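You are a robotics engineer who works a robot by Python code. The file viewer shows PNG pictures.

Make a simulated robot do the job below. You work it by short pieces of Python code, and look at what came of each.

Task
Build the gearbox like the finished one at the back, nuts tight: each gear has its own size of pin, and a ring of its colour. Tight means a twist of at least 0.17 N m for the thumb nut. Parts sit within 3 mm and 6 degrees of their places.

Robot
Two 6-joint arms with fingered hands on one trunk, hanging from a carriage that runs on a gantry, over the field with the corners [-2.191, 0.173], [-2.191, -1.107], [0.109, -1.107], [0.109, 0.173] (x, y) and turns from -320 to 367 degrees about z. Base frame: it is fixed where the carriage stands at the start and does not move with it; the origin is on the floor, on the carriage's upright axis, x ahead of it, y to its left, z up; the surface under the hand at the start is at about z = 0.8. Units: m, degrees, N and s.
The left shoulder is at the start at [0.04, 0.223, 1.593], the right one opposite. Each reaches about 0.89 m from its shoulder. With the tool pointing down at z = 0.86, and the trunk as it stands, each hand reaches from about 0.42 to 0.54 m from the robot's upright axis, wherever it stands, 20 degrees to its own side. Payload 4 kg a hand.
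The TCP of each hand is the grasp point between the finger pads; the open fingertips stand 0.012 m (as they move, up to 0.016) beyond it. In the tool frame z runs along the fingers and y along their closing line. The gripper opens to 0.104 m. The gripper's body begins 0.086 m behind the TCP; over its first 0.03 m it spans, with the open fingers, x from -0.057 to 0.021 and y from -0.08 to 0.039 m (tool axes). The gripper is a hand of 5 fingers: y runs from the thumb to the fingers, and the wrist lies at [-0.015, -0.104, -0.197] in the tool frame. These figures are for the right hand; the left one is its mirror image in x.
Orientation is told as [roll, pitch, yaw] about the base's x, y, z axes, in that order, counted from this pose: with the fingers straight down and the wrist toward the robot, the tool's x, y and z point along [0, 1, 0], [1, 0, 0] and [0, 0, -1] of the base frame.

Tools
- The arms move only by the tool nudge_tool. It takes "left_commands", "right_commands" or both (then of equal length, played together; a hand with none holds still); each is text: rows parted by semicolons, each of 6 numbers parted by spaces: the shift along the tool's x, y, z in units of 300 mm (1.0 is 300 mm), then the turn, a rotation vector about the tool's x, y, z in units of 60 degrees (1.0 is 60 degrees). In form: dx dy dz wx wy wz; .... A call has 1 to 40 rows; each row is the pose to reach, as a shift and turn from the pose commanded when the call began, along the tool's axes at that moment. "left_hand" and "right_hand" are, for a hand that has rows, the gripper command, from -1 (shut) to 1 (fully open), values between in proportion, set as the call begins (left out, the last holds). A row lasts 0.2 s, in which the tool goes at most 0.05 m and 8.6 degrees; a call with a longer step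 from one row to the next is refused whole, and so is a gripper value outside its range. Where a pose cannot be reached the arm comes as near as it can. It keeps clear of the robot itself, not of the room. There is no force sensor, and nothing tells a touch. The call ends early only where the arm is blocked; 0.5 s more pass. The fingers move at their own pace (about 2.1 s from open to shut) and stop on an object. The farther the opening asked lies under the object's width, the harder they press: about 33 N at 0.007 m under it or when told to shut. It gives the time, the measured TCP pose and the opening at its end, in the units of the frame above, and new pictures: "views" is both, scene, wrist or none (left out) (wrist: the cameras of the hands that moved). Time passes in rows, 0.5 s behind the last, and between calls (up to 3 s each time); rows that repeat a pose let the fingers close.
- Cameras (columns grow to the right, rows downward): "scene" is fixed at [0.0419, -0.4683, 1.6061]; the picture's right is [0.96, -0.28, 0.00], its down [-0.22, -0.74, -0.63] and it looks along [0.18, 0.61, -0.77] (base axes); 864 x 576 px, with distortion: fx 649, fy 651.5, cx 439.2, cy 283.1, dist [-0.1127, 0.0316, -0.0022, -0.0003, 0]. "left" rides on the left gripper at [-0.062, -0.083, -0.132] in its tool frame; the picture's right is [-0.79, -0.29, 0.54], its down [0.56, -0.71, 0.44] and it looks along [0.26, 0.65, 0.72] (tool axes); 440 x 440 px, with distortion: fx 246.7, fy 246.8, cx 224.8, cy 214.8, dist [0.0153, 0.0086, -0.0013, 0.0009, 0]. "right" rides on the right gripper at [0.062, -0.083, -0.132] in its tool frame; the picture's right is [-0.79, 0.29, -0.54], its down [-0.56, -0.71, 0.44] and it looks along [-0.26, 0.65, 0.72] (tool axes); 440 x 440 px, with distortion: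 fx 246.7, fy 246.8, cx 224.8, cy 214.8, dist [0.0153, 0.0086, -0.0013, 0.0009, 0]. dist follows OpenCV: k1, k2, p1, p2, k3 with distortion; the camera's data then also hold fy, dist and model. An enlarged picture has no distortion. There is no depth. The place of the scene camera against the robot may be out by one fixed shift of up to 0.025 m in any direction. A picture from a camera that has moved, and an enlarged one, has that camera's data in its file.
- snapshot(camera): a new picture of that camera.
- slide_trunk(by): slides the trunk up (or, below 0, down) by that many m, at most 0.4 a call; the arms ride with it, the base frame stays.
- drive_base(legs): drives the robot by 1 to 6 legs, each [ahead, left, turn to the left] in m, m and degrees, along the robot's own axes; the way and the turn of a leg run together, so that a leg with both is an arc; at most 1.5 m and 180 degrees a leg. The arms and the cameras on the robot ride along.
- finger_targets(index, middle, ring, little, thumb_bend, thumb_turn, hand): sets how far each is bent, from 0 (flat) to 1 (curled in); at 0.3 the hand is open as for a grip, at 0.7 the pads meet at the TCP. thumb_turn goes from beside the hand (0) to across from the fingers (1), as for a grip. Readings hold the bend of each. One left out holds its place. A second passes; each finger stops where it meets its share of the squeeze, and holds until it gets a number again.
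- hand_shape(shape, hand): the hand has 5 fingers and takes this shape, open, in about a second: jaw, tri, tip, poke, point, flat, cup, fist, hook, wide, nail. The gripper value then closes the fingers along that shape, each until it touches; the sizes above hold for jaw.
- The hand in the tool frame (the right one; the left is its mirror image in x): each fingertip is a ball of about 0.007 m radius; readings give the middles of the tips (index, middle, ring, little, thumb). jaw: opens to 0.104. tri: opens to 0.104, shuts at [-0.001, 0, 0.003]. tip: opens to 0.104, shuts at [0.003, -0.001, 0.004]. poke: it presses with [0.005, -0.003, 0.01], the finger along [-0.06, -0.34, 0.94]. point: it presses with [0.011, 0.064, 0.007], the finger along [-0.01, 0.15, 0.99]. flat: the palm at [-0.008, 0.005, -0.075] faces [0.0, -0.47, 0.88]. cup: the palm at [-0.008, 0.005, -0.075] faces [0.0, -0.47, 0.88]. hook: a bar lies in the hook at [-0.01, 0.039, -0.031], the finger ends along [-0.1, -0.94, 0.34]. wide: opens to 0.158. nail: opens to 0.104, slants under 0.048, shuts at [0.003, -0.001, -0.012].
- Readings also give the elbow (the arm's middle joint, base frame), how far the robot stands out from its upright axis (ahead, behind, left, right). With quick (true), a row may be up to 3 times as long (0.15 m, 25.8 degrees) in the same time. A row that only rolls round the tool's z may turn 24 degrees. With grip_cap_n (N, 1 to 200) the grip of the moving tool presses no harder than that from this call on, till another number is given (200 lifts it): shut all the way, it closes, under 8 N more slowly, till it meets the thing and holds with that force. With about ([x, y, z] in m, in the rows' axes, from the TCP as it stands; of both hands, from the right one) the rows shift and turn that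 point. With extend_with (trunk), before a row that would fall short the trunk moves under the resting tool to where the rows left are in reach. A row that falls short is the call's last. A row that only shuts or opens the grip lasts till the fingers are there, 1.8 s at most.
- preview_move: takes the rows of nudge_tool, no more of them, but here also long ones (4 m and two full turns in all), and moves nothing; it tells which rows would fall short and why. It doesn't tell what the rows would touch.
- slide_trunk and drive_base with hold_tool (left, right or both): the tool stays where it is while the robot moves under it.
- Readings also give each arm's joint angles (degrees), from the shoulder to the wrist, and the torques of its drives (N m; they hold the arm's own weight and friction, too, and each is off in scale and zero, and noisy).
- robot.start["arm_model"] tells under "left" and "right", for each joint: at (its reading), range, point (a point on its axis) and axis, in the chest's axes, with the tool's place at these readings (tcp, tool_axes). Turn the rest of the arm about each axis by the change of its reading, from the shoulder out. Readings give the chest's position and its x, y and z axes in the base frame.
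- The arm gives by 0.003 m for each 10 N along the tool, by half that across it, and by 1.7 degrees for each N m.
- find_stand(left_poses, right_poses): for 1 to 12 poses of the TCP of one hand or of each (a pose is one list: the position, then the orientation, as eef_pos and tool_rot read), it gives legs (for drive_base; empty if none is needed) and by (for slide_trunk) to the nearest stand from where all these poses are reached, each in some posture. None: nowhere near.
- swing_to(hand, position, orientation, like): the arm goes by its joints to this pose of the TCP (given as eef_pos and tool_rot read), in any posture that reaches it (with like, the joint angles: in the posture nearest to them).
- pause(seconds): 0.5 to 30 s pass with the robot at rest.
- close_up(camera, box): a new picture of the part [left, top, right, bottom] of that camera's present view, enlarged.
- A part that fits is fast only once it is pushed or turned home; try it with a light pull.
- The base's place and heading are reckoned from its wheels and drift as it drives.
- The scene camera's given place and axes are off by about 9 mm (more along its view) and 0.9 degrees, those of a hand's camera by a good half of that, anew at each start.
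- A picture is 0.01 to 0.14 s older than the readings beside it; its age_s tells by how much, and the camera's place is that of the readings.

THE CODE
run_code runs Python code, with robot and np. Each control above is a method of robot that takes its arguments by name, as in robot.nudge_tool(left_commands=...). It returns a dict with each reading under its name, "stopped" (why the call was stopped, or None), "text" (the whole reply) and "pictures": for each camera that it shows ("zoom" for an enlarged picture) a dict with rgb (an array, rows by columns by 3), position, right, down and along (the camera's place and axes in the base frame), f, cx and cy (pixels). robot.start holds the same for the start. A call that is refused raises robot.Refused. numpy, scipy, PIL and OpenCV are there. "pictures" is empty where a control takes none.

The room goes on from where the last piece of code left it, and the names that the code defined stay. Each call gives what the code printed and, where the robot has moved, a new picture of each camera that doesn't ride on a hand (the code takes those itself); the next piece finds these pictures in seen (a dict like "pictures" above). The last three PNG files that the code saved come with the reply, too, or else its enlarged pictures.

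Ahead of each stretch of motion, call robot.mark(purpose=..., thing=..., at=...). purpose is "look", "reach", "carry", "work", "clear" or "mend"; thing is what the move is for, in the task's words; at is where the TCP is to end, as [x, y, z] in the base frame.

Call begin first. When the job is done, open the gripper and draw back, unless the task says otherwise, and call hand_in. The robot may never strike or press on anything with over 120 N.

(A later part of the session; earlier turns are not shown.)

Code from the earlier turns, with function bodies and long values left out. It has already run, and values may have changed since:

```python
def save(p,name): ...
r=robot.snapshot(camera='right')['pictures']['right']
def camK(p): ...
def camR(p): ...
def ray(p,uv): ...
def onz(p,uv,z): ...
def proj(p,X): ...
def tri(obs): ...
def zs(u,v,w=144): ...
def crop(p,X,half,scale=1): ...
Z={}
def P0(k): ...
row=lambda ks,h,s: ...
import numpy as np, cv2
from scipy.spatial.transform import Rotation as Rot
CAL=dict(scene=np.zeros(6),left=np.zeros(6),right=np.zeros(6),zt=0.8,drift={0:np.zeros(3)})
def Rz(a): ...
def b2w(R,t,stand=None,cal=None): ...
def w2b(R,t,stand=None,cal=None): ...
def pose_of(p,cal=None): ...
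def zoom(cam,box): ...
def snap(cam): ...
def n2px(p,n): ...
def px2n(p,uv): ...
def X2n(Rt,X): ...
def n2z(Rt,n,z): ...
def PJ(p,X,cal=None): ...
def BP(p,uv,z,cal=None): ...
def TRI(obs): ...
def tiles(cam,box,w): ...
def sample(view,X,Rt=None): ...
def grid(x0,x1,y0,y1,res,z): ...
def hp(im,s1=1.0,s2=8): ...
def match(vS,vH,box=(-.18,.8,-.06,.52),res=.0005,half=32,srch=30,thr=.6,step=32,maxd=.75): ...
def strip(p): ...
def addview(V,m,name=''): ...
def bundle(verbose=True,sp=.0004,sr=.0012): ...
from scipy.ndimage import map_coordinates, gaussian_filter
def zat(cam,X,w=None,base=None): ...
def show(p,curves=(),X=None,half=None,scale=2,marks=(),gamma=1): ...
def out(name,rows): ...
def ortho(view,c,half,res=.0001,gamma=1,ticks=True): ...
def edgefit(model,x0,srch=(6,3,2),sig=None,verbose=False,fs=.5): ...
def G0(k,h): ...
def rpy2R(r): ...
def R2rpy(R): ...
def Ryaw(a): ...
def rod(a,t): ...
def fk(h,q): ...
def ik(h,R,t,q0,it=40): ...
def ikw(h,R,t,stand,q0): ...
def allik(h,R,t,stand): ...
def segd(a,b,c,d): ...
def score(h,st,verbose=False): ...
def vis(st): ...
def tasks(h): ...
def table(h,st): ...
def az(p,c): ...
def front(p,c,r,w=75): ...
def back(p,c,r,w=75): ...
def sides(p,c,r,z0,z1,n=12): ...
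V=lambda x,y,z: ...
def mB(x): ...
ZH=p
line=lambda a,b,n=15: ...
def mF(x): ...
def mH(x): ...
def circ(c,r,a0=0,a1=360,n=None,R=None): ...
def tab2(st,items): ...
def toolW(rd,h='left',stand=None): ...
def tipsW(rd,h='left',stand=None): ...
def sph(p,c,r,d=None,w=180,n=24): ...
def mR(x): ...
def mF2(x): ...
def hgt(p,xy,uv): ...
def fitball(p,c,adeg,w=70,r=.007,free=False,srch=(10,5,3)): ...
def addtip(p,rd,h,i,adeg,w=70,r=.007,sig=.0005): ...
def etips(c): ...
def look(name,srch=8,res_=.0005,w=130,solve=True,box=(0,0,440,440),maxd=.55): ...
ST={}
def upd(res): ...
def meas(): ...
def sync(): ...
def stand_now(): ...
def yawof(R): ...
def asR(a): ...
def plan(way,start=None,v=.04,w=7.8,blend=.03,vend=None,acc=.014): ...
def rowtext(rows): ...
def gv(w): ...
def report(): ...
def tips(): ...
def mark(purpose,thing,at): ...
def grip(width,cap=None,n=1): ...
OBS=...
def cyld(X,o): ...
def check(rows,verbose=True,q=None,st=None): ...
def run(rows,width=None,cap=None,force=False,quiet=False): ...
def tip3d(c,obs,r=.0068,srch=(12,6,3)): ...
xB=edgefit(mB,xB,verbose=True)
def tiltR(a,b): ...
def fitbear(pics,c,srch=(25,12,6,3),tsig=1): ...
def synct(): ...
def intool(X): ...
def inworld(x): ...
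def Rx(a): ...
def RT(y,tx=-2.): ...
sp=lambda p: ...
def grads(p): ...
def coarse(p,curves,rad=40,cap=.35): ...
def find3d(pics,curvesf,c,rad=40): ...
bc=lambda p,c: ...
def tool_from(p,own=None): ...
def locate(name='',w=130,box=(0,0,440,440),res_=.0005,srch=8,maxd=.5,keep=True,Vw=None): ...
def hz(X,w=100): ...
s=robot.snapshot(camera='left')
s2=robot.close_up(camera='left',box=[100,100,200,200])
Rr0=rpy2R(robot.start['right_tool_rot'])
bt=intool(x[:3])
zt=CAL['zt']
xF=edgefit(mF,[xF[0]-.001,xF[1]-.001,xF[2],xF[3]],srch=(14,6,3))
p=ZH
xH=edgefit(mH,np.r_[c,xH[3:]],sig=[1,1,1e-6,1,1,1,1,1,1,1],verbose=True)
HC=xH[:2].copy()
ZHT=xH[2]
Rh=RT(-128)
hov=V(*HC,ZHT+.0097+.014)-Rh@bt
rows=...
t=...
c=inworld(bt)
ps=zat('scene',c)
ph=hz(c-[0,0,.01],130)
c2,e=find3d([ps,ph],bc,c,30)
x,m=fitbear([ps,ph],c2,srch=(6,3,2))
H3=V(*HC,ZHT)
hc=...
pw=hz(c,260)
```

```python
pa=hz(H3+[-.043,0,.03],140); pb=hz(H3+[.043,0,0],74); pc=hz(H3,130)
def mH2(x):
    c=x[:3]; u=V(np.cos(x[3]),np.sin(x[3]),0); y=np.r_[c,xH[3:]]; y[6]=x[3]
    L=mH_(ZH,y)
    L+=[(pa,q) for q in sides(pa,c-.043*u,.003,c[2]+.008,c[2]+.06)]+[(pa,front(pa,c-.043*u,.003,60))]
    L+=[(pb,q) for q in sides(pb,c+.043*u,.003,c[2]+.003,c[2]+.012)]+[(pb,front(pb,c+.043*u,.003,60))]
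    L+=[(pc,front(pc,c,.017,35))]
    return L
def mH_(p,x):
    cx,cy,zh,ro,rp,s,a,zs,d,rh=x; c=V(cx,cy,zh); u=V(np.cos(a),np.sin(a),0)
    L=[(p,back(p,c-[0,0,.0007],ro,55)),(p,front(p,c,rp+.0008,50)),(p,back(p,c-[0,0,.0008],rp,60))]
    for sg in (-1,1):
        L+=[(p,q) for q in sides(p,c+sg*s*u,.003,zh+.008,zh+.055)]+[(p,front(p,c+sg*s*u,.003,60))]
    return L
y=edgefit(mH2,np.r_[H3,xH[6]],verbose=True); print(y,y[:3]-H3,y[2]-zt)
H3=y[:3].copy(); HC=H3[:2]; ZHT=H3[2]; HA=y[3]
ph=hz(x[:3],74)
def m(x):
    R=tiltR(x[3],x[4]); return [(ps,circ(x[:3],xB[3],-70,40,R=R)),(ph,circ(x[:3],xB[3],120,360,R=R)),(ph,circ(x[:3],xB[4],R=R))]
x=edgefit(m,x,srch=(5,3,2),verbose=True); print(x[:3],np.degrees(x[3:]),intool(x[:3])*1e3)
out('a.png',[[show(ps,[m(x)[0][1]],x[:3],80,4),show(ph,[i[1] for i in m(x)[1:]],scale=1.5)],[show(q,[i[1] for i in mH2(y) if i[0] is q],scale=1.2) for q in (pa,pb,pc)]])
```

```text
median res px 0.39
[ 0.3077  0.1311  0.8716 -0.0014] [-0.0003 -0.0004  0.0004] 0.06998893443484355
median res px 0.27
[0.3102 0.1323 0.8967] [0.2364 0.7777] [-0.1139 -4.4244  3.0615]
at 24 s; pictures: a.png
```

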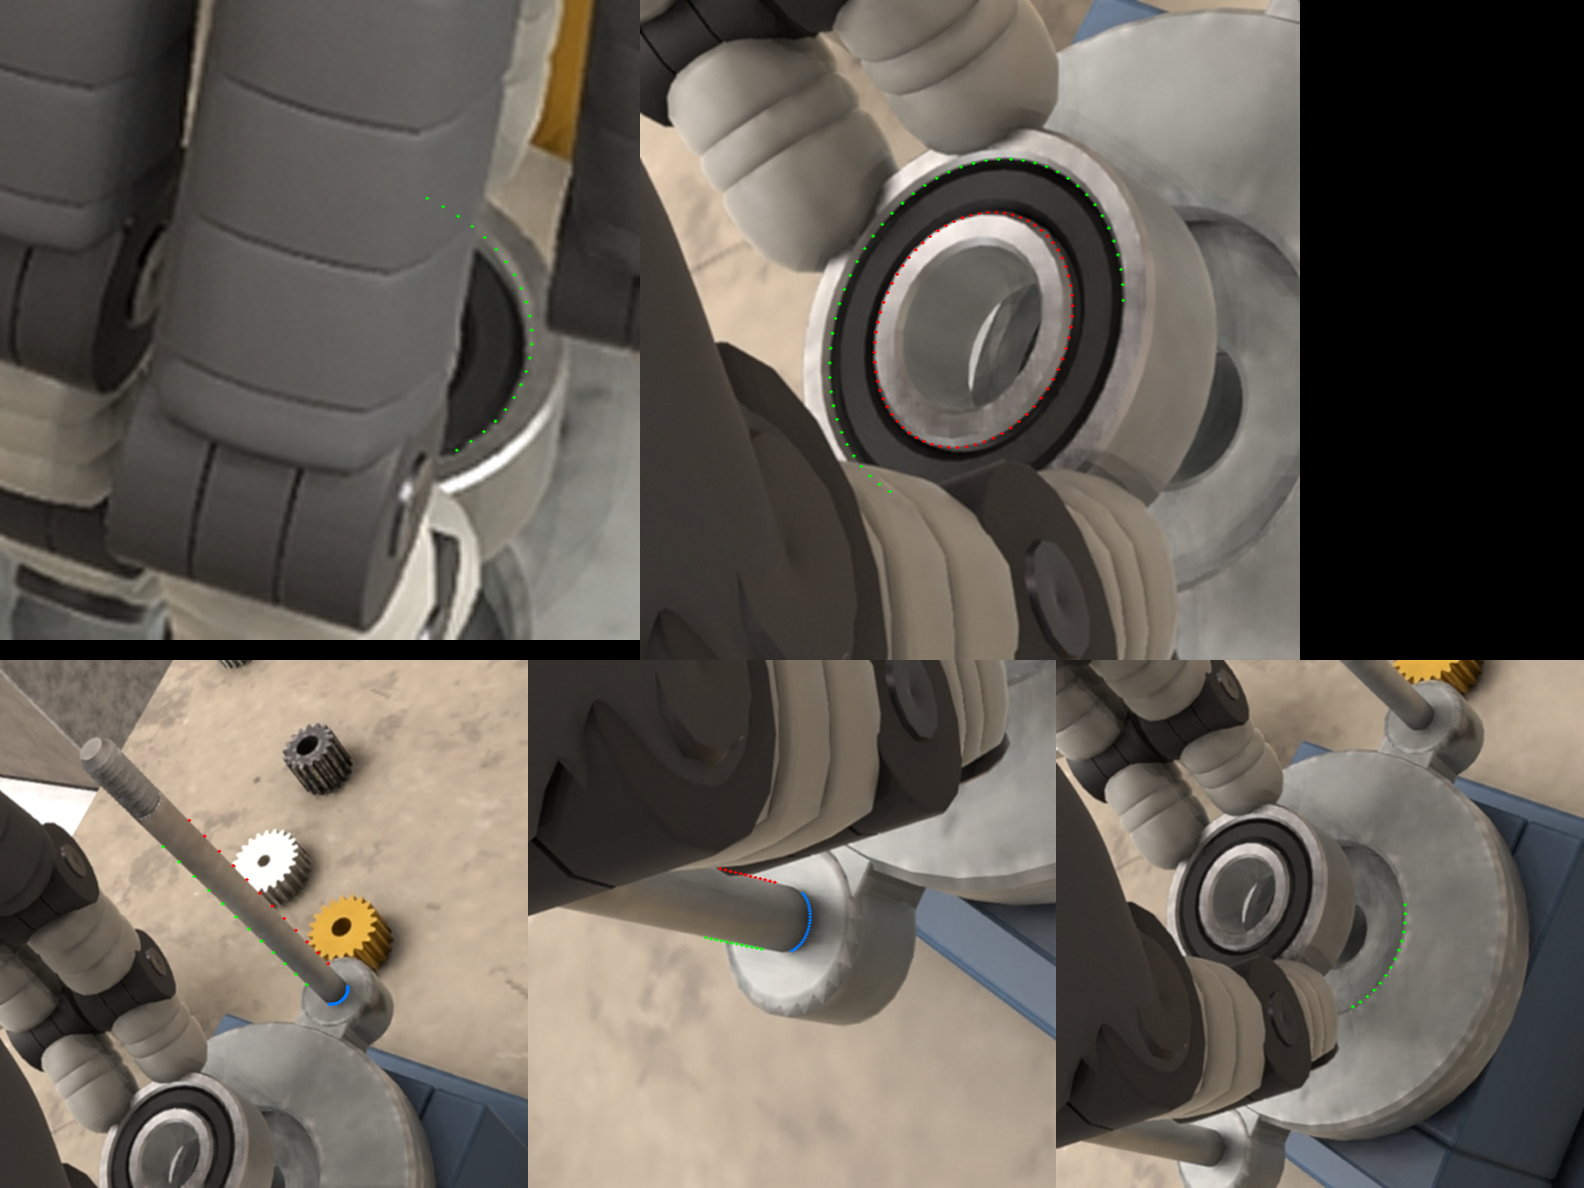

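```python
bw=V(.3100,.1324,.8968); bt=intool(bw); synct(); R,t=ST['cmd']
g=t+(V(*HC,ZHT+.0097-.0015)-bw)
mark('carry','bearing',g)
run(plan([(g+[0,0,.007],RT(-128),.008),(g,RT(-128),.003)],blend=.003)); tips()
locate('L9'); c=inworld(bt); ps=zat('scene',c); ph=hz(c,90)
c2=BP(ph,PJ(ph,c)+coarse(ph,bc(ph,c),20),c[2]); x=edgefit(m,np.r_[c2,0,0],srch=(5,3,2),verbose=True); print(x[:3]-H3,np.degrees(x[3:]),intool(x[:3])*1e3)
out('a.png',[[show(ps,[m(x)[0][1]],x[:3],110,3),show(ph,[i[1] for i in m(x)[1:]]+[circ(H3,.017)],scale=1.8)]])
```

```text
rows 4 margin 16 sv 0.111 err 0.0000 maxdq 1 elbow zmin 1.19 ymax 0.22 [  -7.   26.   88.   62.  -98. -115.] clear (0.023, 'wrist-studB')
t=25.2 tcp [0.3057 0.1299 0.8828] rpy [   0.1    -1.6  -127.92] meas-cmd mm [ 0.3  2.4 -0.1] deg [ 0.25 -0.32  0.08] w 0.022
tips [[-7.2, 14.7, 4.3], [9.6, 14.6, 4.2], [27.1, -5.1, -63.4], [42.8, -7.8, -68.8], [0.6, -24.7, 3.2]] bend [0.64, 0.64, 1.0, 1.0, 0.58, 1.0]
locate L9 578 med 0.031 sd 0.03 tcp [0.3048 0.1281 0.8837] [   0.15   -1.66 -128.08] true-read [-0.71 -2.23  0.08] true-cmd [-0.57  0.64  0.81] [ 0.17 -0.33 -0.07]
median res px 0.27
[-0.0003  0.0004  0.009 ] [0.9413 0.1843] [-0.0066 -4.3155  3.0534]
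at 25 s; pictures: scene, a.png
```

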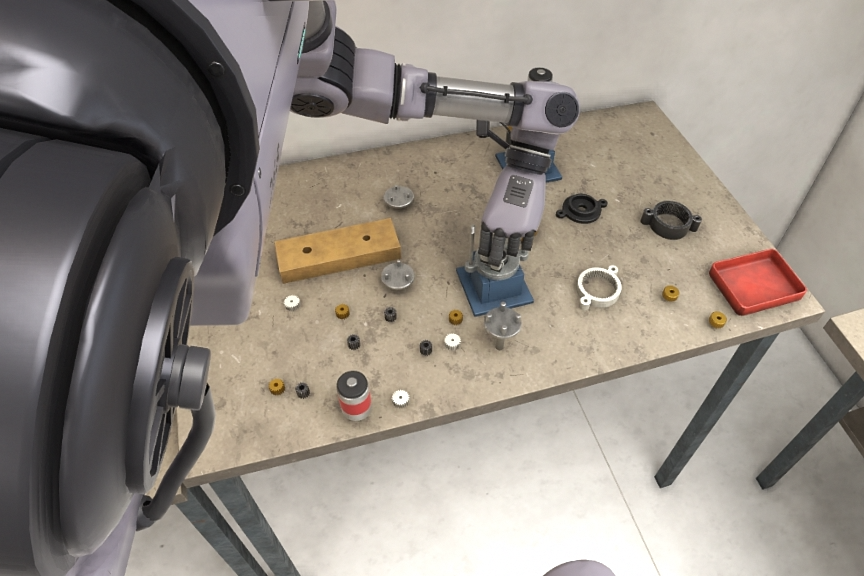

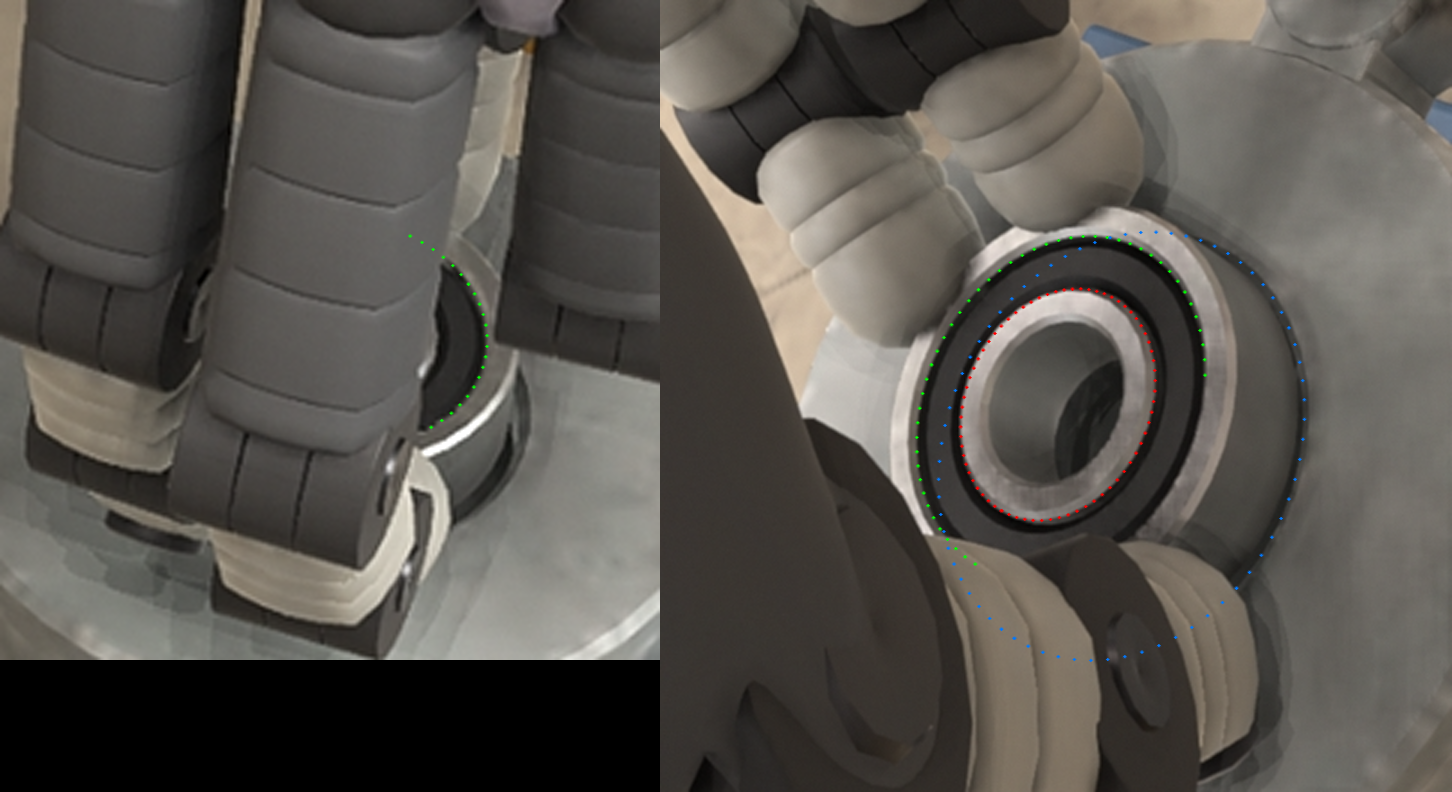

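```python
synct(); R,t=ST['cmd']
up=V(*HC,ZHT+.027)-RT(-128)@V(.0012,.001,0)
mark('work','bearing',up)
grip(.038,cap=200)
run(plan([(t+[0,0,.009],RT(-128),.008),(up,RT(-128),.008)],blend=.004)); tips()
locate('L10',keep=False); c=H3+[0,0,.008]; ps=zat('scene',c); ph=hz(c,90)
def zscan(p,curvesf,z0,z1):
    gx,gy=grads(p); best=[]
    for z in np.arange(z0,z1,.0001):
        s=0
        for c in curvesf(z):
            q=PJ(p,c); t=np.gradient(q,axis=0); nn=np.c_[-t[:,1],t[:,0]]; nn/=np.linalg.norm(nn,axis=1,keepdims=True)+1e-9
            g=np.stack([map_coordinates(gx[...,k],[q[:,1],q[:,0]],order=1)*nn[:,0]+map_coordinates(gy[...,k],[q[:,1],q[:,0]],order=1)*nn[:,1] for k in range(3)],-1)
            s+=np.linalg.norm(np.clip(g,-.5,.5).sum(0))
        best.append((s,z))
    return max(best)[1]
z=zscan(ph,lambda z:bc(ph,H3+[0,0,z]),.003,.012); print('bearing top over housing',z)
x=edgefit(m,np.r_[H3+[0,0,z],0,0],srch=(5,3,2),verbose=True); print(x[:3]-H3,np.degrees(x[3:]))
out('a.png',[[show(ps,[m(x)[0][1]],x[:3],110,3),show(ph,[i[1] for i in m(x)[1:]]+[circ(H3,.017)],scale=1.8)]])
```

```text
rows 1 margin 17 sv 0.111 err 0.0000 maxdq 0 elbow zmin 1.19 ymax 0.21 [  -7.   26.   88.   62.  -98. -115.] clear (0.024, 'wrist-studB')
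t=26.7 tcp [0.3055 0.1294 0.8824] rpy [   0.     -1.7  -127.92] meas-cmd mm [ 0.6  1.3 -1.3] deg [0.06 0.15 0.15] w 0.0424
rows 3 margin 16 sv 0.110 err 0.0000 maxdq 1 elbow zmin 1.19 ymax 0.22 [  -8.   29.   91.   64.  -99. -113.] clear (0.029, 'wrist-studB')
t=27.8 tcp [0.3074 0.1341 0.896 ] rpy [  -0.3    -2.4  -128.02] meas-cmd mm [-0.   1.5 -2.6] deg [-0.13  0.48 -0.03] w 0.0372
tips [[-8.0, 25.9, 3.5], [9.6, 26.3, 4.3], [25.8, -7.2, -55.0], [42.1, -10.2, -62.0], [-0.1, -26.8, 3.3]] bend [0.55, 0.56, 0.95, 0.96, 0.57, 1.0]
locate L10 648 med 0.031 sd 0.03 tcp [0.3063 0.1321 0.8971] [  -0.24   -2.39 -128.01] true-read [-0.73 -1.39 -0.66] true-cmd [-1.08 -0.5  -1.43] [-0.16  0.43 -0.02]
bearing top over housing 0.0038999999999999985
median res px 0.28
[0.0004 0.0001 0.0042] [-0.2171 -0.1213]
at 28 s; pictures: scene, a.png
```

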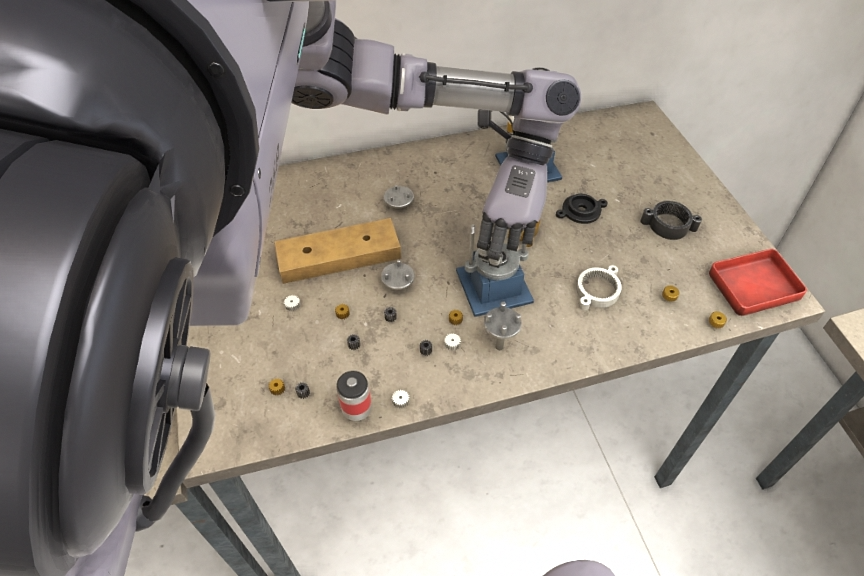

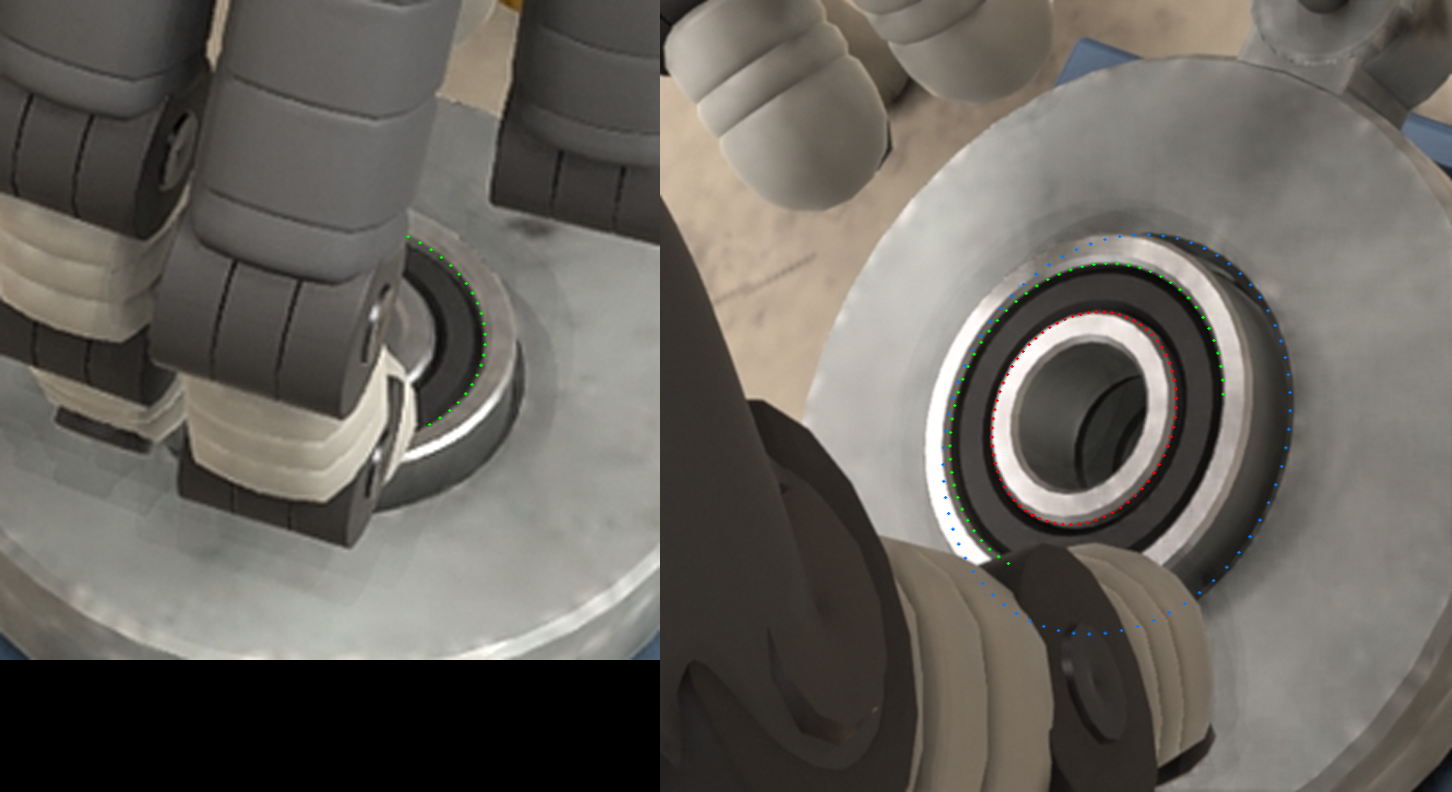

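```python
synct(); t=V(*HC,ZHT)-RT(-128)@V(.0012,.001,0); t[2]=ZHT
mark('work','bearing',t+[0,0,.009])
rows=plan([(t+[0,0,.021],RT(-128),.002)])+plan([(t+[0,0,.009],RT(-128),.003)],start=(RT(-128),t+[0,0,.021]))
print(ST['rd']['left_joint torques'])
run(rows,width=.011); tips(); print(ST['rd']['left_joint torques'])
locate('L11',keep=False); c=H3+[0,0,.004]; ps=zat('scene',c); ph=hz(c,90)
print(zscan(ph,lambda z:[circ(H3+[0,0,z],xB[3],120,260),circ(H3+[0,0,z],.0156,120,240)],.001,.008),'tcp over housing',ST['true'][1][2]-ZHT)
out('a.png',[[show(ps,[],c,110,3),show(ph,bc(ph,H3+[0,0,.0039]),scale=1.8)]])
```

```text
[5.6, 9.57, -0.42, 4.44, -0.09, -0.34, -0.13]
rows 7 margin 16 sv 0.109 err 0.0000 maxdq 1 elbow zmin 1.19 ymax 0.22 [  -6.   27.   86.   62.  -98. -116.] clear (0.024, 'wrist-studB')
t=29.4 tcp [0.31   0.1345 0.8853] rpy [   0.     -2.2  -128.02] meas-cmd mm [2.6 1.9 4.7] deg [-0.16  0.12 -0.02] w 0.0098
tips [[-7.3, 11.9, 3.0], [10.4, 11.7, 3.7], [25.8, -7.2, -55.0], [42.1, -10.2, -62.0], [0.0, -13.1, 3.2]] bend [0.67, 0.66, 0.95, 0.96, 0.67, 1.0]
[3.54, 8.04, -0.42, 1.32, -1.4, 0.98, -0.33]
locate L11 630 med 0.033 sd 0.03 tcp [0.3088 0.1332 0.8865] [   0.11   -2.03 -128.13] true-read [ 0.56 -1.28  0.65] true-cmd [1.39 0.59 5.94] [-0.09 -0.06 -0.12]
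0.003600000000000001 tcp over housing 0.014944442817053538
at 29 s; pictures: scene, a.png
```

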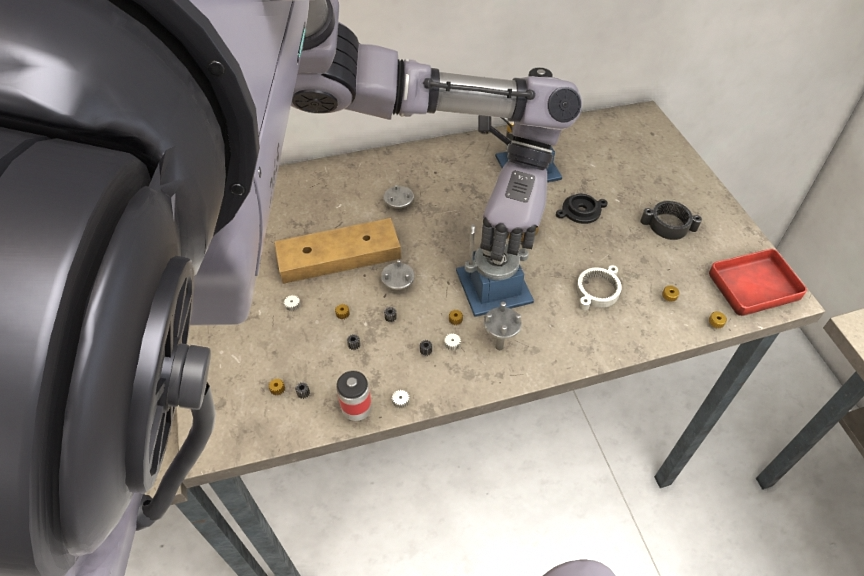

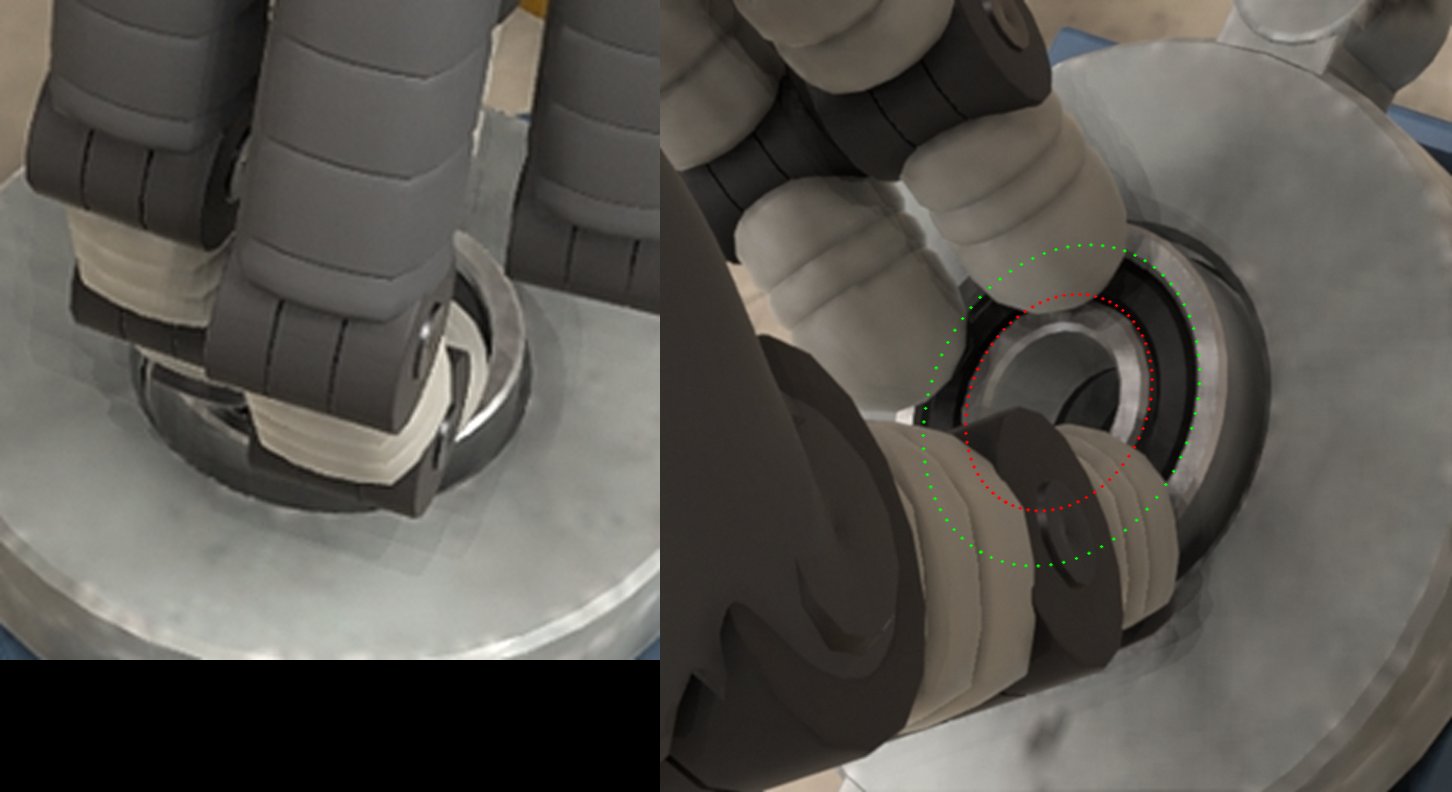

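```python
p=Z['cO']
def pinpos(c,rp,a,n): return [np.asarray(c)+rp*V(np.cos(a+2*np.pi*i/n),np.sin(a+2*np.pi*i/n),0) for i in range(n)]
def mO(x):
    cx,cy,h,R_,th,rp,a,rr,hp_,rs=x; c=V(cx,cy,zt+h)
    L=[(p,back(p,c-[0,0,.0005],R_,70)),(p,front(p,c-[0,0,th-.0005],R_,60)),(p,front(p,V(cx,cy,zt+.001),rs,60))]+[(p,s) for s in sides(p,c,rs,zt+.003,zt+.015)]
    for q in pinpos(c,rp,a,4): L+=[(p,front(p,q,rr,70)),(p,back(p,q+[0,0,hp_-.0008],rr-.0003,60))]
    return L
f=BP(p,PJ(p,G0('cO',.05)),zt+.05); o=ortho(p,f,.05,.0002,.7)
c0=BP(p,[432,288],zt+.05)
out('a.png',[[show(p,[],scale=1.5)]]); print(PJ(p,f),f)
```

```text
[429.4656 256.2077] [0.2824 0.0288 0.8516]
at 29 s; pictures: a.png
```

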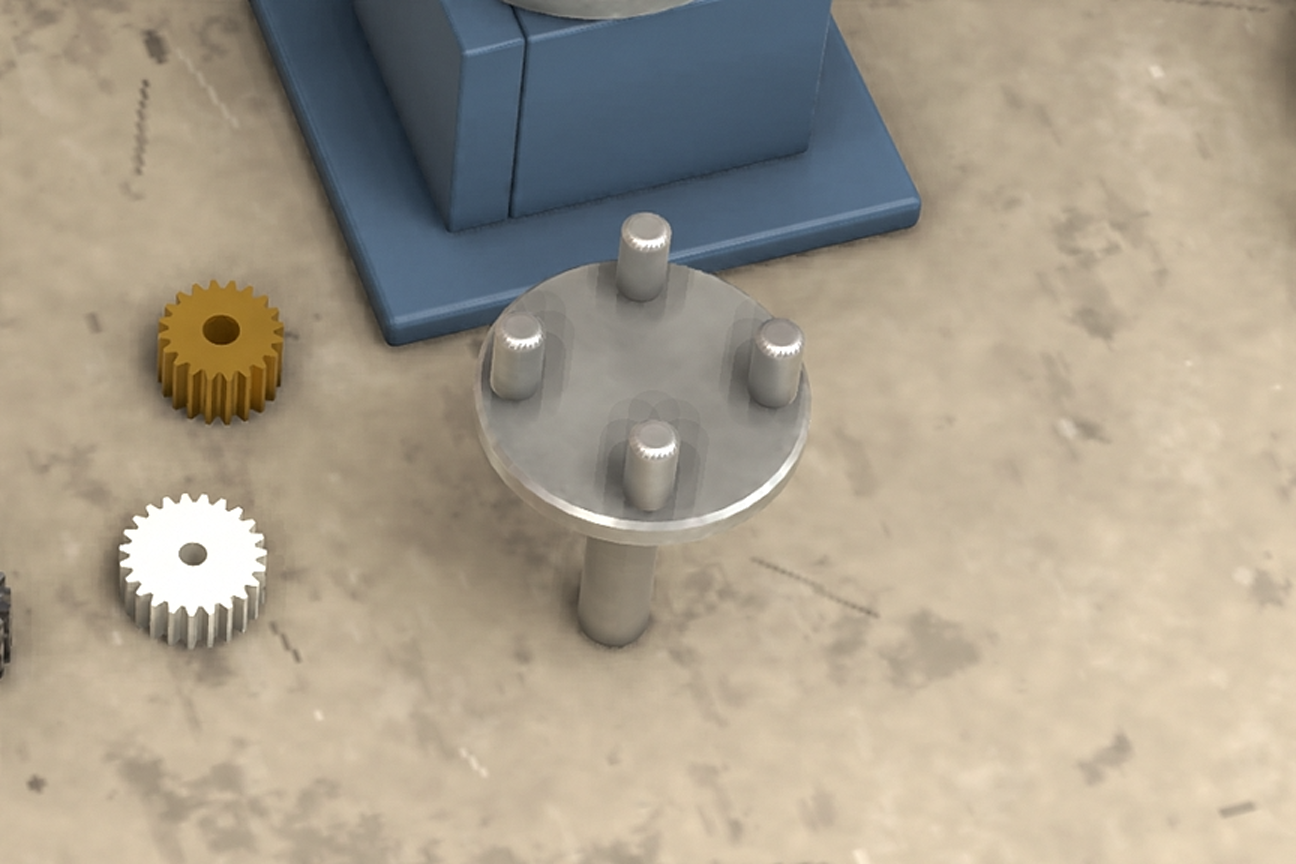

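```python
foot=BP(p,np.array([614,617])/1.5,zt); cc=np.array([644,391])/1.5
hs=np.arange(.04,.07,.0005); h=hs[np.argmin([np.linalg.norm(BP(p,cc,zt+h)[:2]-foot[:2]) for h in hs])]; c=BP(p,cc,zt+h); print(foot,c,h)
q=BP(p,np.array([773,388])/1.5,zt+h)-c; a=np.arctan2(q[1],q[0])
xO=edgefit(mO,[c[0],c[1],h,.0265,.004,.021,a,.004,.014,.006],srch=(6,3,2),verbose=True); print(xO,np.degrees(xO[6]))
out('a.png',[[show(p,[i[1] for i in mO(xO)],c-[0,0,.01],180,2.5)]])
```

```text
[0.2773 0.018  0.8016] [0.2771 0.0179 0.8661] 0.06450000000000003
median res px 0.27
[ 0.2765  0.0173  0.0667  0.0264  0.0026  0.0205 -0.3135  0.0037  0.0156  0.0059] -17.96313173806003
at 29 s; pictures: a.png
```

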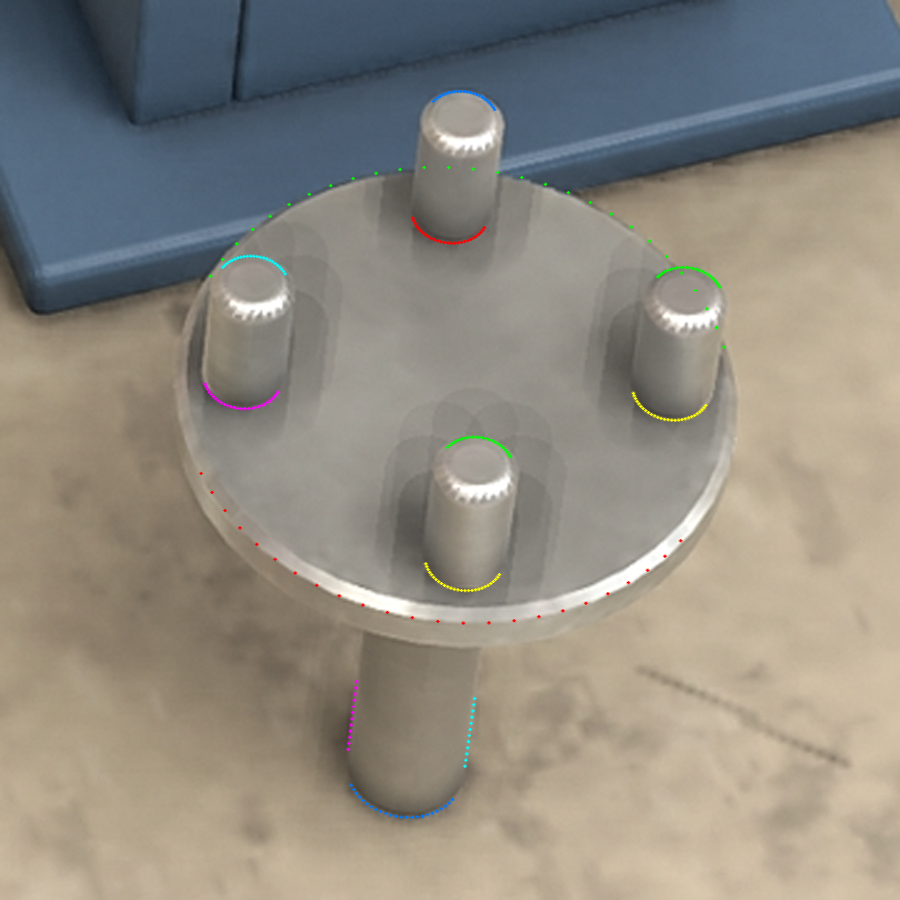

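```python
def finger(tip,mcp,L=(40,23,18),k=(1.,.7)):
    """planar 3-link chain from knuckle to tip (mm); PIP:DIP bend in ratio k"""
    tip=np.array(tip,float); mcp=np.array(mcp,float); d=(tip-mcp)[1:]; D=np.linalg.norm(d); bs=np.radians(np.arange(0,125,.5))
    ch=lambda b:np.cumsum([[l*np.cos(a),l*np.sin(a)] for l,a in zip(L,(0,b*k[0],b*(k[0]+k[1])))],0)
    b=bs[np.argmin([abs(np.linalg.norm(ch(b)[-1])-D) for b in bs])]; P=ch(b); a=np.arctan2(d[1],d[0])-np.arctan2(P[-1][1],P[-1][0]); P=P@np.array([[np.cos(a),np.sin(a)],[-np.sin(a),np.cos(a)]])
    xs=mcp[0]+(tip[0]-mcp[0])*np.array([.5,.8,1]); J=np.c_[xs,P+mcp[1:]]; J[-1]=tip; return np.vstack([mcp,J])
MCP=[(-13,30,-62),(9,31,-59),(29,29,-62),(48,25,-68)]; FL=[(40,23,18),(44,26,18),(41,25,18),(32,19,17)]
def handmodel(T):
    T=np.array(T,float); caps=[]
    for i in range(4):
        J=finger(T[i],MCP[i],FL[i]); rr=(10,9.5,8.5,7) if i<3 else (9.5,8.5,7.5,6.5)
        caps+=[(J[j],J[j+1],rr[j],rr[j+1]) for j in range(3)]
    t=T[4]; b=np.array([0,-33,-85.]); m=np.array([0,-33+(t[1]+13)*.45-4,-42.]); ip=t+(m-t)*.42+[0,-3,0]
    caps+=[(b,m,17,12),(m,ip,11.5,9.5),(ip,t,9.5,7.5)]
    caps+=[(np.array([x,28,-74.]),np.array([x,-40,-110.]),10,10) for x in (-13,2,17,32,47)]
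    P=[];Rr=[]
    for a,b,r0,r1 in caps:
        n=int(np.linalg.norm(b-a)/4)+2; P.append(np.linspace(a,b,n)); Rr.append(np.linspace(r0,r1,n))
    return np.vstack(P)/1e3,np.concatenate(Rr)/1e3,caps
P_,R_,caps=handmodel(np.array(ST['rd']['left_fingertips'])*1e3)
ps=zat('scene',H3+[0,0,.05],190); ph=hz(H3+[0,0,.05],330)
f=lambda p:[sph(p,inworld(c[0]/1e3),c[2]/1e3) for c in caps[:15]]+[sph(p,inworld(caps[i][1]/1e3),caps[i][3]/1e3) for i in (2,5,8,11,14)]
out('a.png',[[show(ps,f(ps),H3+[0,0,.05],240,1.8),show(ph,f(ph),scale=2)]])
```

```text
at 29 s; pictures: a.png
```

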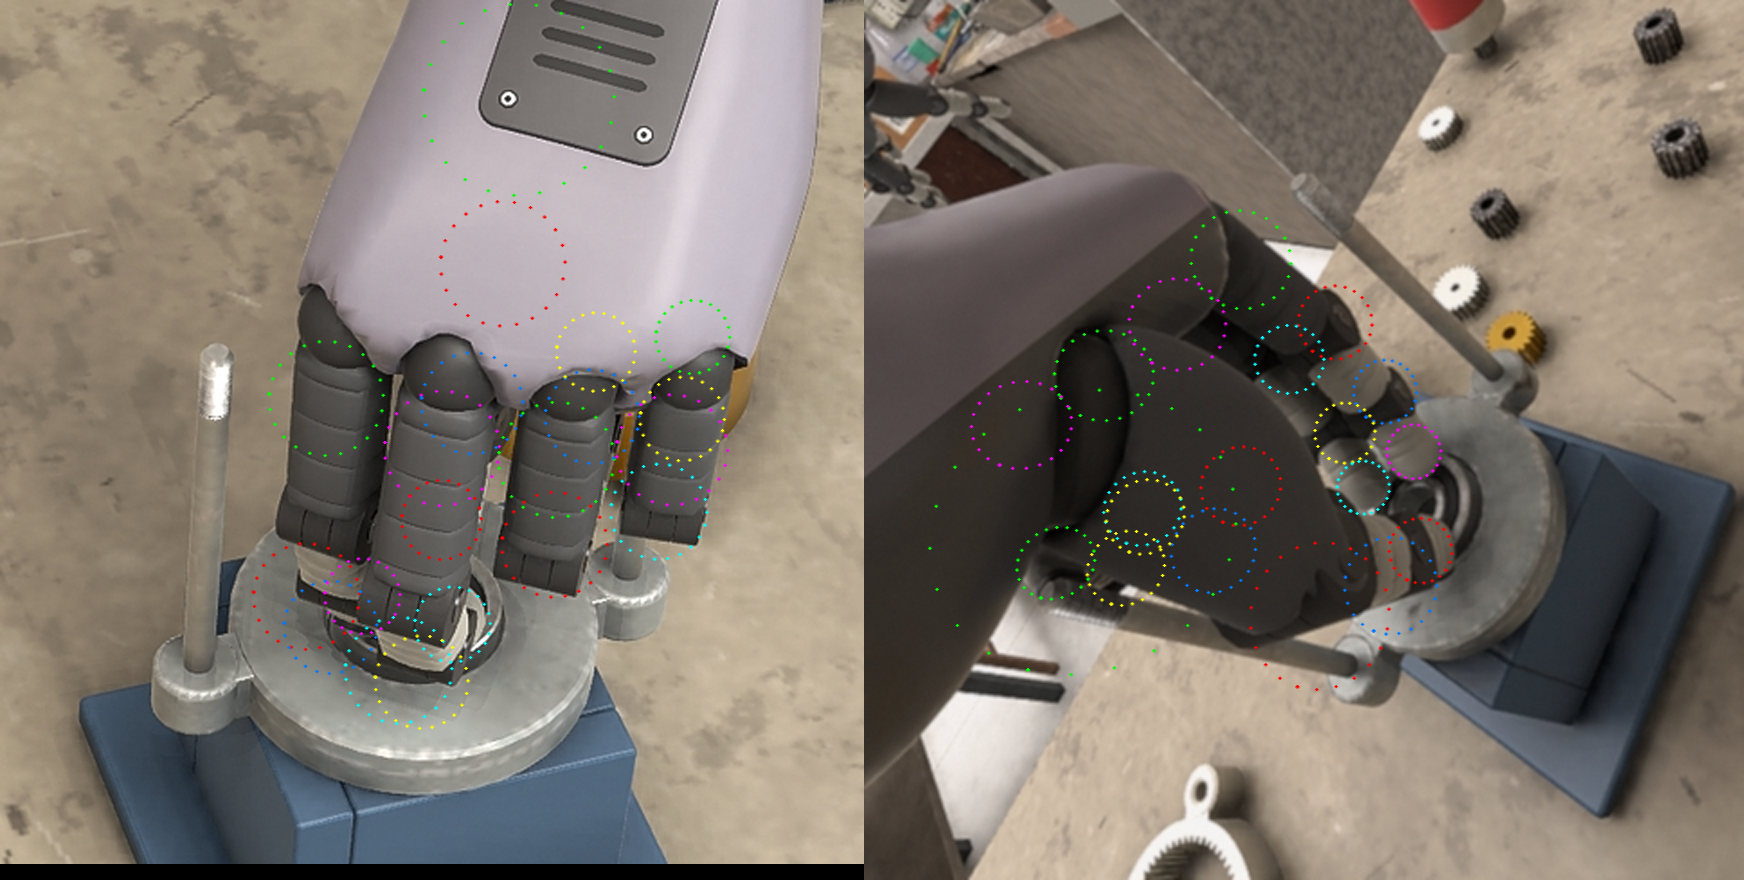

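```python
MCP=[(-14,28,-68),(8,29,-66),(29,27,-67),(48,23,-71)]; FL=[(42,24,18),(46,26,18),(42,25,18),(33,19,17)]
def handmodel(T):
    T=np.array(T,float); caps=[]
    for i in range(4):
        J=finger(T[i],MCP[i],FL[i]); rr=(9.5,9,8,7) if i<3 else (9,8,7.5,6.5)
        caps+=[(J[j],J[j+1],rr[j],rr[j+1]) for j in range(3)]
    t=T[4]; b=np.array([0,-35,-85.]); m=np.array([0,-33+(t[1]+13)*.45,-42.]); ip=t+(m-t)*.42+[0,-2,0]
    caps+=[(b,m,16,11.5),(m,ip,11,9.5),(ip,t,9,7.5)]
    caps+=[(np.array([x,28,-74.]),np.array([x,-40,-110.]),10,10) for x in (-13,2,17,32,47)]
    P=[];Rr=[]
    for a,b,r0,r1 in caps:
        n=int(np.linalg.norm(b-a)/4)+2; P.append(np.linspace(a,b,n)); Rr.append(np.linspace(r0,r1,n))
    return np.vstack(P)/1e3,np.concatenate(Rr)/1e3,caps
def tipT(w,c=-1.5): return [[-7.3,w/2+6.5+c,3.8],[8,-6,-52],[26,-7,-55],[42,-10,-61],[0,-w/2-6.5+c,3]]
def clear(model,R,t,obs):
    X=model[0]@R.T+t; return min((cyld(X,o)-model[1]).min() for o in obs)
def studs(): return [OBS['studA'],OBS['studB']]
Mo=handmodel(tipT(26,0)); Mc=handmodel(tipT(17))
ys=np.arange(-140,111,10)
print('     ',' '.join('%4d'%y for y in ys))
for th in range(-180,180,15):
    c=H3+.0205*V(np.cos(np.radians(th)),np.sin(np.radians(th)),0); nb=[(q[:2],.0095,ZHT+.025) for q in pinpos(H3,.0205,np.radians(th),4)[1:]]
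    row=[]
    for y in ys:
        R=RT(y); t=c+[0,0,.009+.011+.0035]-Ryaw(y)@V(-.0035,-.0015,0)
        row.append(min(clear(M,R,t,studs()+nb) for M in (Mo,Mc)))
    print('%5d'%th,' '.join('%4d'%round(v*1e3) if v>0 else '   .' for v in row))
```

```text
-140 -130 -120 -110 -100  -90  -80  -70  -60  -50  -40  -30  -20  -10    0   10   20   30   40   50   60   70   80   90  100  110
 -180    .    .    .    .    .    .    2    .    .    .    .    .    .    .    .    .    .    .    .    .    .    .    .    .    .    .
 -165    .    .    .    .    .    .    .    .    .    .    .    .    .    .    .    .    .    .    .    .    .    .    .    .    .    .
 -150    1    .    .    .    .    .    .    .    .    .    .    .    .    .    .    .    .    .    .    .    .    .    .    .    .    .
 -135    .    1    1    .    .    .    .    .    .    .    .    .    .    .    .    .    .    .    .    .    .    .    .    .    .    .
 -120    .    .    .    1    .    .    .    .    .    .    .    .    .    .    .    .    .    .    .    .    .    .    .    .    .    .
 -105    .    .    .    .    1    .    .    .    .    .    .    .    .    .    .    .    .    .    .    .    .    .    .    .    .    .
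  -90    .    .    .    .    .    .    .    .    .    .    .    .    .    .    .    3    .    .    .    .    .    .    .    .    .    .
  -75    .    .    .    .    .    .    .    .    .    .    .    .    .    .    .    .    .    .    .    .    .    .    .    .    .    .
  -60    .    .    .    .    .    .    .    .    .    .    .    .    .    .    .    .    .    .    .    .    .    .    .    .    .    .
  -45    .    .    .    .    .    .    .    .    .    .    .    .    .    .    .    .    .    .    .    .    .    .    .    .    .    .
  -30    .    .    .    2    .    .    .    .    .    .    .    .    .    .    .    .    .    .    .    .    .    2    .    .    .    .
  -15    .    .    .    .    .    .    .    .    .    .    .    .    .    .    .    .    .    .    .    .    .    .    1    2    .    .
    0    .    .    .    .    .    .    .    .    .    .    .    .    .    .    .    .    .    .    .    .    .    .    .    .    1    .
   15    .    .    .    .    .    .    .    .    .    .    .    .    .    .    .    .    .    .    .    .    .    .    .    .    .    .
   30    .    .    .    .    .    .    .    .    .    .    .    .    .    .    .    .    .    .    1    .    .    .    .    .    .    .
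   45    .    .    .    .    .    .    .    .    .    .    .    .    .    .    .    .    .    .    .    1    1    .    .    .    .    .
   60    .    .    .    .    .    .    .    .    .    .    .    .    .    .    .    .    .    .    .    .    .    1    .    .    .    .
   75    .    .    .    .    .    .    .    .    .    .    .    .    .    .    .    .    .    .    .    .    .    .    1    .    .    .
   90    .    .    .    .    .    .    .    .    .    .    .    .    .    .    .    1    .    .    .    .    .    .    .    .    .    .
  105    .    .    .    .    .    .    .    .    .    .    .    .    .    .    .    .    .    .    .    .    .    .    .    .    .    .
  120    .    .    .    .    .    .    .    .    .    .    .    .    .    .    .    .    .    .    .    .    .    .    .    .    .    .
  135    .    .    .    .    .    .    .    .    .    .    .    .    .    .    .    .    .    .    .    .    .    .    .    .    .    .
  150    .    .    .    2    .    .    .    .    .    .    .    .    .    .    .    .    .    .    .    .    .    1    .    .    .    .
  165    .    .    .    .    1    2    .    .    .    .    .    .    .    .    .    .    .    .    .    .    .    .    .    .    .    .
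at 29 s; pictures: none, as the robot has not moved
```

```python
print('     ',' '.join('%4d'%y for y in ys))
for th in range(-180,180,15):
    c=H3+.0205*V(np.cos(np.radians(th)),np.sin(np.radians(th)),0); nb=[(q[:2],.0095,ZHT+.025) for q in pinpos(H3,.0205,np.radians(th),4)[1:]]
    row=[]
    for y in ys:
        R=RT(y); t=c+[0,0,.009+.0095+.0115+.0035]-Ryaw(y)@V(-.0035,-.0015,0)
        row.append((min(clear(M,R,t,studs()) for M in (Mo,Mc)),min(clear(M,R,t,nb) for M in (Mo,Mc))))
    print('%5d'%th,' '.join('%2d/%d'%(round(v*1e3),min(9,max(0,round(w*1e3)))) if v>0 else '   .' for v,w in row))
```

```text
-140 -130 -120 -110 -100  -90  -80  -70  -60  -50  -40  -30  -20  -10    0   10   20   30   40   50   60   70   80   90  100  110
 -180    .  3/0  5/0  8/0  5/0  5/2  2/4    .  4/0  9/0  5/0  2/0    .    .    .    .    .    .    .    .    .    .    .    .    .    .
 -165  4/1  7/0 10/0 11/0  6/0  5/0  3/0    .  1/4  5/1  1/0    .    .    .    .    .    .    .    .    .    .    .    .    .    .    .
 -150 10/4 12/2 15/0 13/0  7/0  4/0  3/0  0/0    .  2/4    .    .    .    .    .    .  2/0  0/2    .    .    .    .    .    .    .    .
 -135 12/0 17/3 20/4 15/1  8/0  2/0  1/0    .    .    .    .    .    .    .    .  2/0  3/0    .    .    .    .    .    .    .    .    .
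 -120  7/0 12/0 18/2 16/4  8/2  2/0    .    .    .    .    .    .    .    .    .  4/0  1/0    .    .    .    .    .    .    .    .    .
 -105  2/0  7/0 12/0 17/0  9/3  2/4    .    .    .    .    .    .    .    .  0/4  6/1    .    .    .    .    .    .    .    .    .    .
  -90    .  1/0  7/0 13/0 10/0  2/2    .    .    .    .    .    .    .    .  2/2  7/4    .    .    .    .    .    .    .    .    .    .
  -75    .    .  3/0  9/0  7/0  3/0    .    .    .    .    .    .    .  0/0  3/0  4/0    .    .    .    .    .    .    .    .  0/1  2/3
  -60    .    .    .  6/0  4/0    .    .    .    .    .    .    .    .    .    .    .    .    .    .    .    .    .    .    .    .  4/0
  -45    .    .    .  5/1  1/0    .    .    .    .    .    .    .    .    .    .    .    .    .    .    .    .  1/1    .    .    .  5/0
  -30    .    .  0/2  2/5    .    .    .    .    .    .    .    .    .    .    .    .    .    .    .    .  0/2  3/4  2/2    .    .  3/0
  -15    .    .    .    .    .    .    .    .    .    .    .    .    .    .    .    .    .    .    .    .  2/0  5/0  4/3  3/4    .  1/0
    0    .    .    .    .    .    .    .    .    .    .    .    .    .    .    .    .    .    .    .  2/0  5/0  8/0  5/0  4/2  1/4    .
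   15    .    .    .    .    .    .    .    .    .    .    .    .    .    .    .    .    .  1/4  4/1  7/0  9/0 10/0  6/0  4/0  3/0    .
   30    .    .    .    .    .    .    .    .    .    .    .    .    .    .    .    .  2/0  6/2  9/4 12/2 15/0 12/0  6/0  3/0  2/0    .
   45    .    .    .    .    .    .    .    .    .    .    .    .    .    .    .    .  4/0  8/0 12/0 17/3 20/4 14/1  7/0  2/0  0/0    .
   60    .    .    .    .    .    .    .    .    .    .    .    .    .    .    .  1/0  3/0  4/0  7/0 12/0 18/2 15/4  8/2  1/0    .    .
   75    .    .    .    .    .    .    .    .  3/0  3/0  3/0    .    .    .    .  4/1  0/0    .  2/0  6/0 12/0 16/0  9/3  1/4    .    .
   90    .    .    .    .    .    .    .    .  4/0  8/0  7/0    .    .    .    .  2/5    .    .    .  1/0  7/0 13/0  9/0  2/2    .    .
  105    .    .    .    .    .    .  0/1  2/3  6/3 12/1 11/0  4/0    .    .  0/0  0/1    .    .    .    .  3/0  9/0  6/0  2/0    .    .
  120    .    .    .    .    .    .    .  5/0  7/2 12/3 16/2  9/0  2/0    .  1/0    .    .    .    .    .    .  6/0  3/0    .    .    .
  135    .    .    .  1/1    .    .    .  4/0  9/0 13/1 18/3 14/3  7/1  3/0  2/0    .    .    .    .    .    .  5/1  0/0    .    .    .
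  150    .    .  1/2  4/4  3/2  1/0    .  2/0 10/0 13/0 16/0 12/2  8/3  4/2    .    .    .    .    .    .  0/2  1/5    .    .    .    .
  165    .    .  2/0  5/0  5/3  3/4    .  1/0  7/0 12/0 10/0  7/0  3/1    .    .    .    .    .    .    .    .    .    .    .    .    .
at 29 s; pictures: none, as the robot has not moved
```

```python
def triT(w,c=0): y=w/2+7.3; return [[-8,y+c,3.7],[10,y+c,4],[26,-7,-55],[42,-10,-61],[0,-y+c,3]]
def handclear(rows,models,obs=None,start=None):
    obs=obs or OBS; prev=start or ST['cmd']; worst=(9,)
    for i,(R,t) in enumerate(rows):
        for s in (.33,.66,1):
            tt=prev[1]+(t-prev[1])*s; RR=prev[0]@Rot.from_rotvec(s*Rot.from_matrix(prev[0].T@R).as_rotvec()).as_matrix()
            for M in models:
                X=M[0]@RR.T+tt
                for k,o in obs.items():
                    d=cyld(X,o)-M[1]; worst=min(worst,(round(float(d.min())*1e3,1),k,i,np.round(M[0][d.argmin()]*1e3).tolist()))
        prev=(R,t)
    print('hand clearance',worst); return worst[0]
cO=V(xO[0],xO[1],zt+.066); OBS['cO']=(cO[:2],.0265,cO[2]+.016)
OBS['housing']=(HC,.035,ZHT)
hov=cO+[0,0,.036]-Ryaw(-86)@V(.0015,-.002,0); t=ST['cmd'][1]
for up,mid in ((.05,-115),(.075,-110),(.1,-110)):
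    rows=plan([(V(t[0],t[1]-.003,ZHT+up),RT(-128),.025),(V(hov[0],hov[1]+.015,ZHT+up),RT(mid)),(hov,RT(-86))],blend=[.025,.03])
    handclear(rows[1:],[handmodel(triT(w)) for w in (11,40,68)],start=rows[0]); check(rows)
```

```text
hand clearance (6.8, 'studB', 0, [42.0, -10.0, -61.0])
rows 10 margin 16 sv 0.110 err 0.0000 maxdq 7 elbow zmin 1.17 ymax 0.23 [-23.  16. 111.  52. -73. -73.] clear (0.031, 'wrist-studB')
hand clearance (6.1, 'studB', 0, [42.0, -10.0, -61.0])
rows 10 margin 16 sv 0.106 err 0.0000 maxdq 9 elbow zmin 1.18 ymax 0.25 [-23.  16. 111.  52. -73. -73.] clear (0.032, 'wrist-studB')
hand clearance (5.9, 'studB', 0, [42.0, -10.0, -61.0])
rows 11 margin 15 sv 0.097 err 0.0000 maxdq 9 elbow zmin 1.18 ymax 0.26 [-23.  16. 111.  52. -73. -73.] clear (0.032, 'wrist-studB')
at 29 s; pictures: none, as the robot has not moved
```

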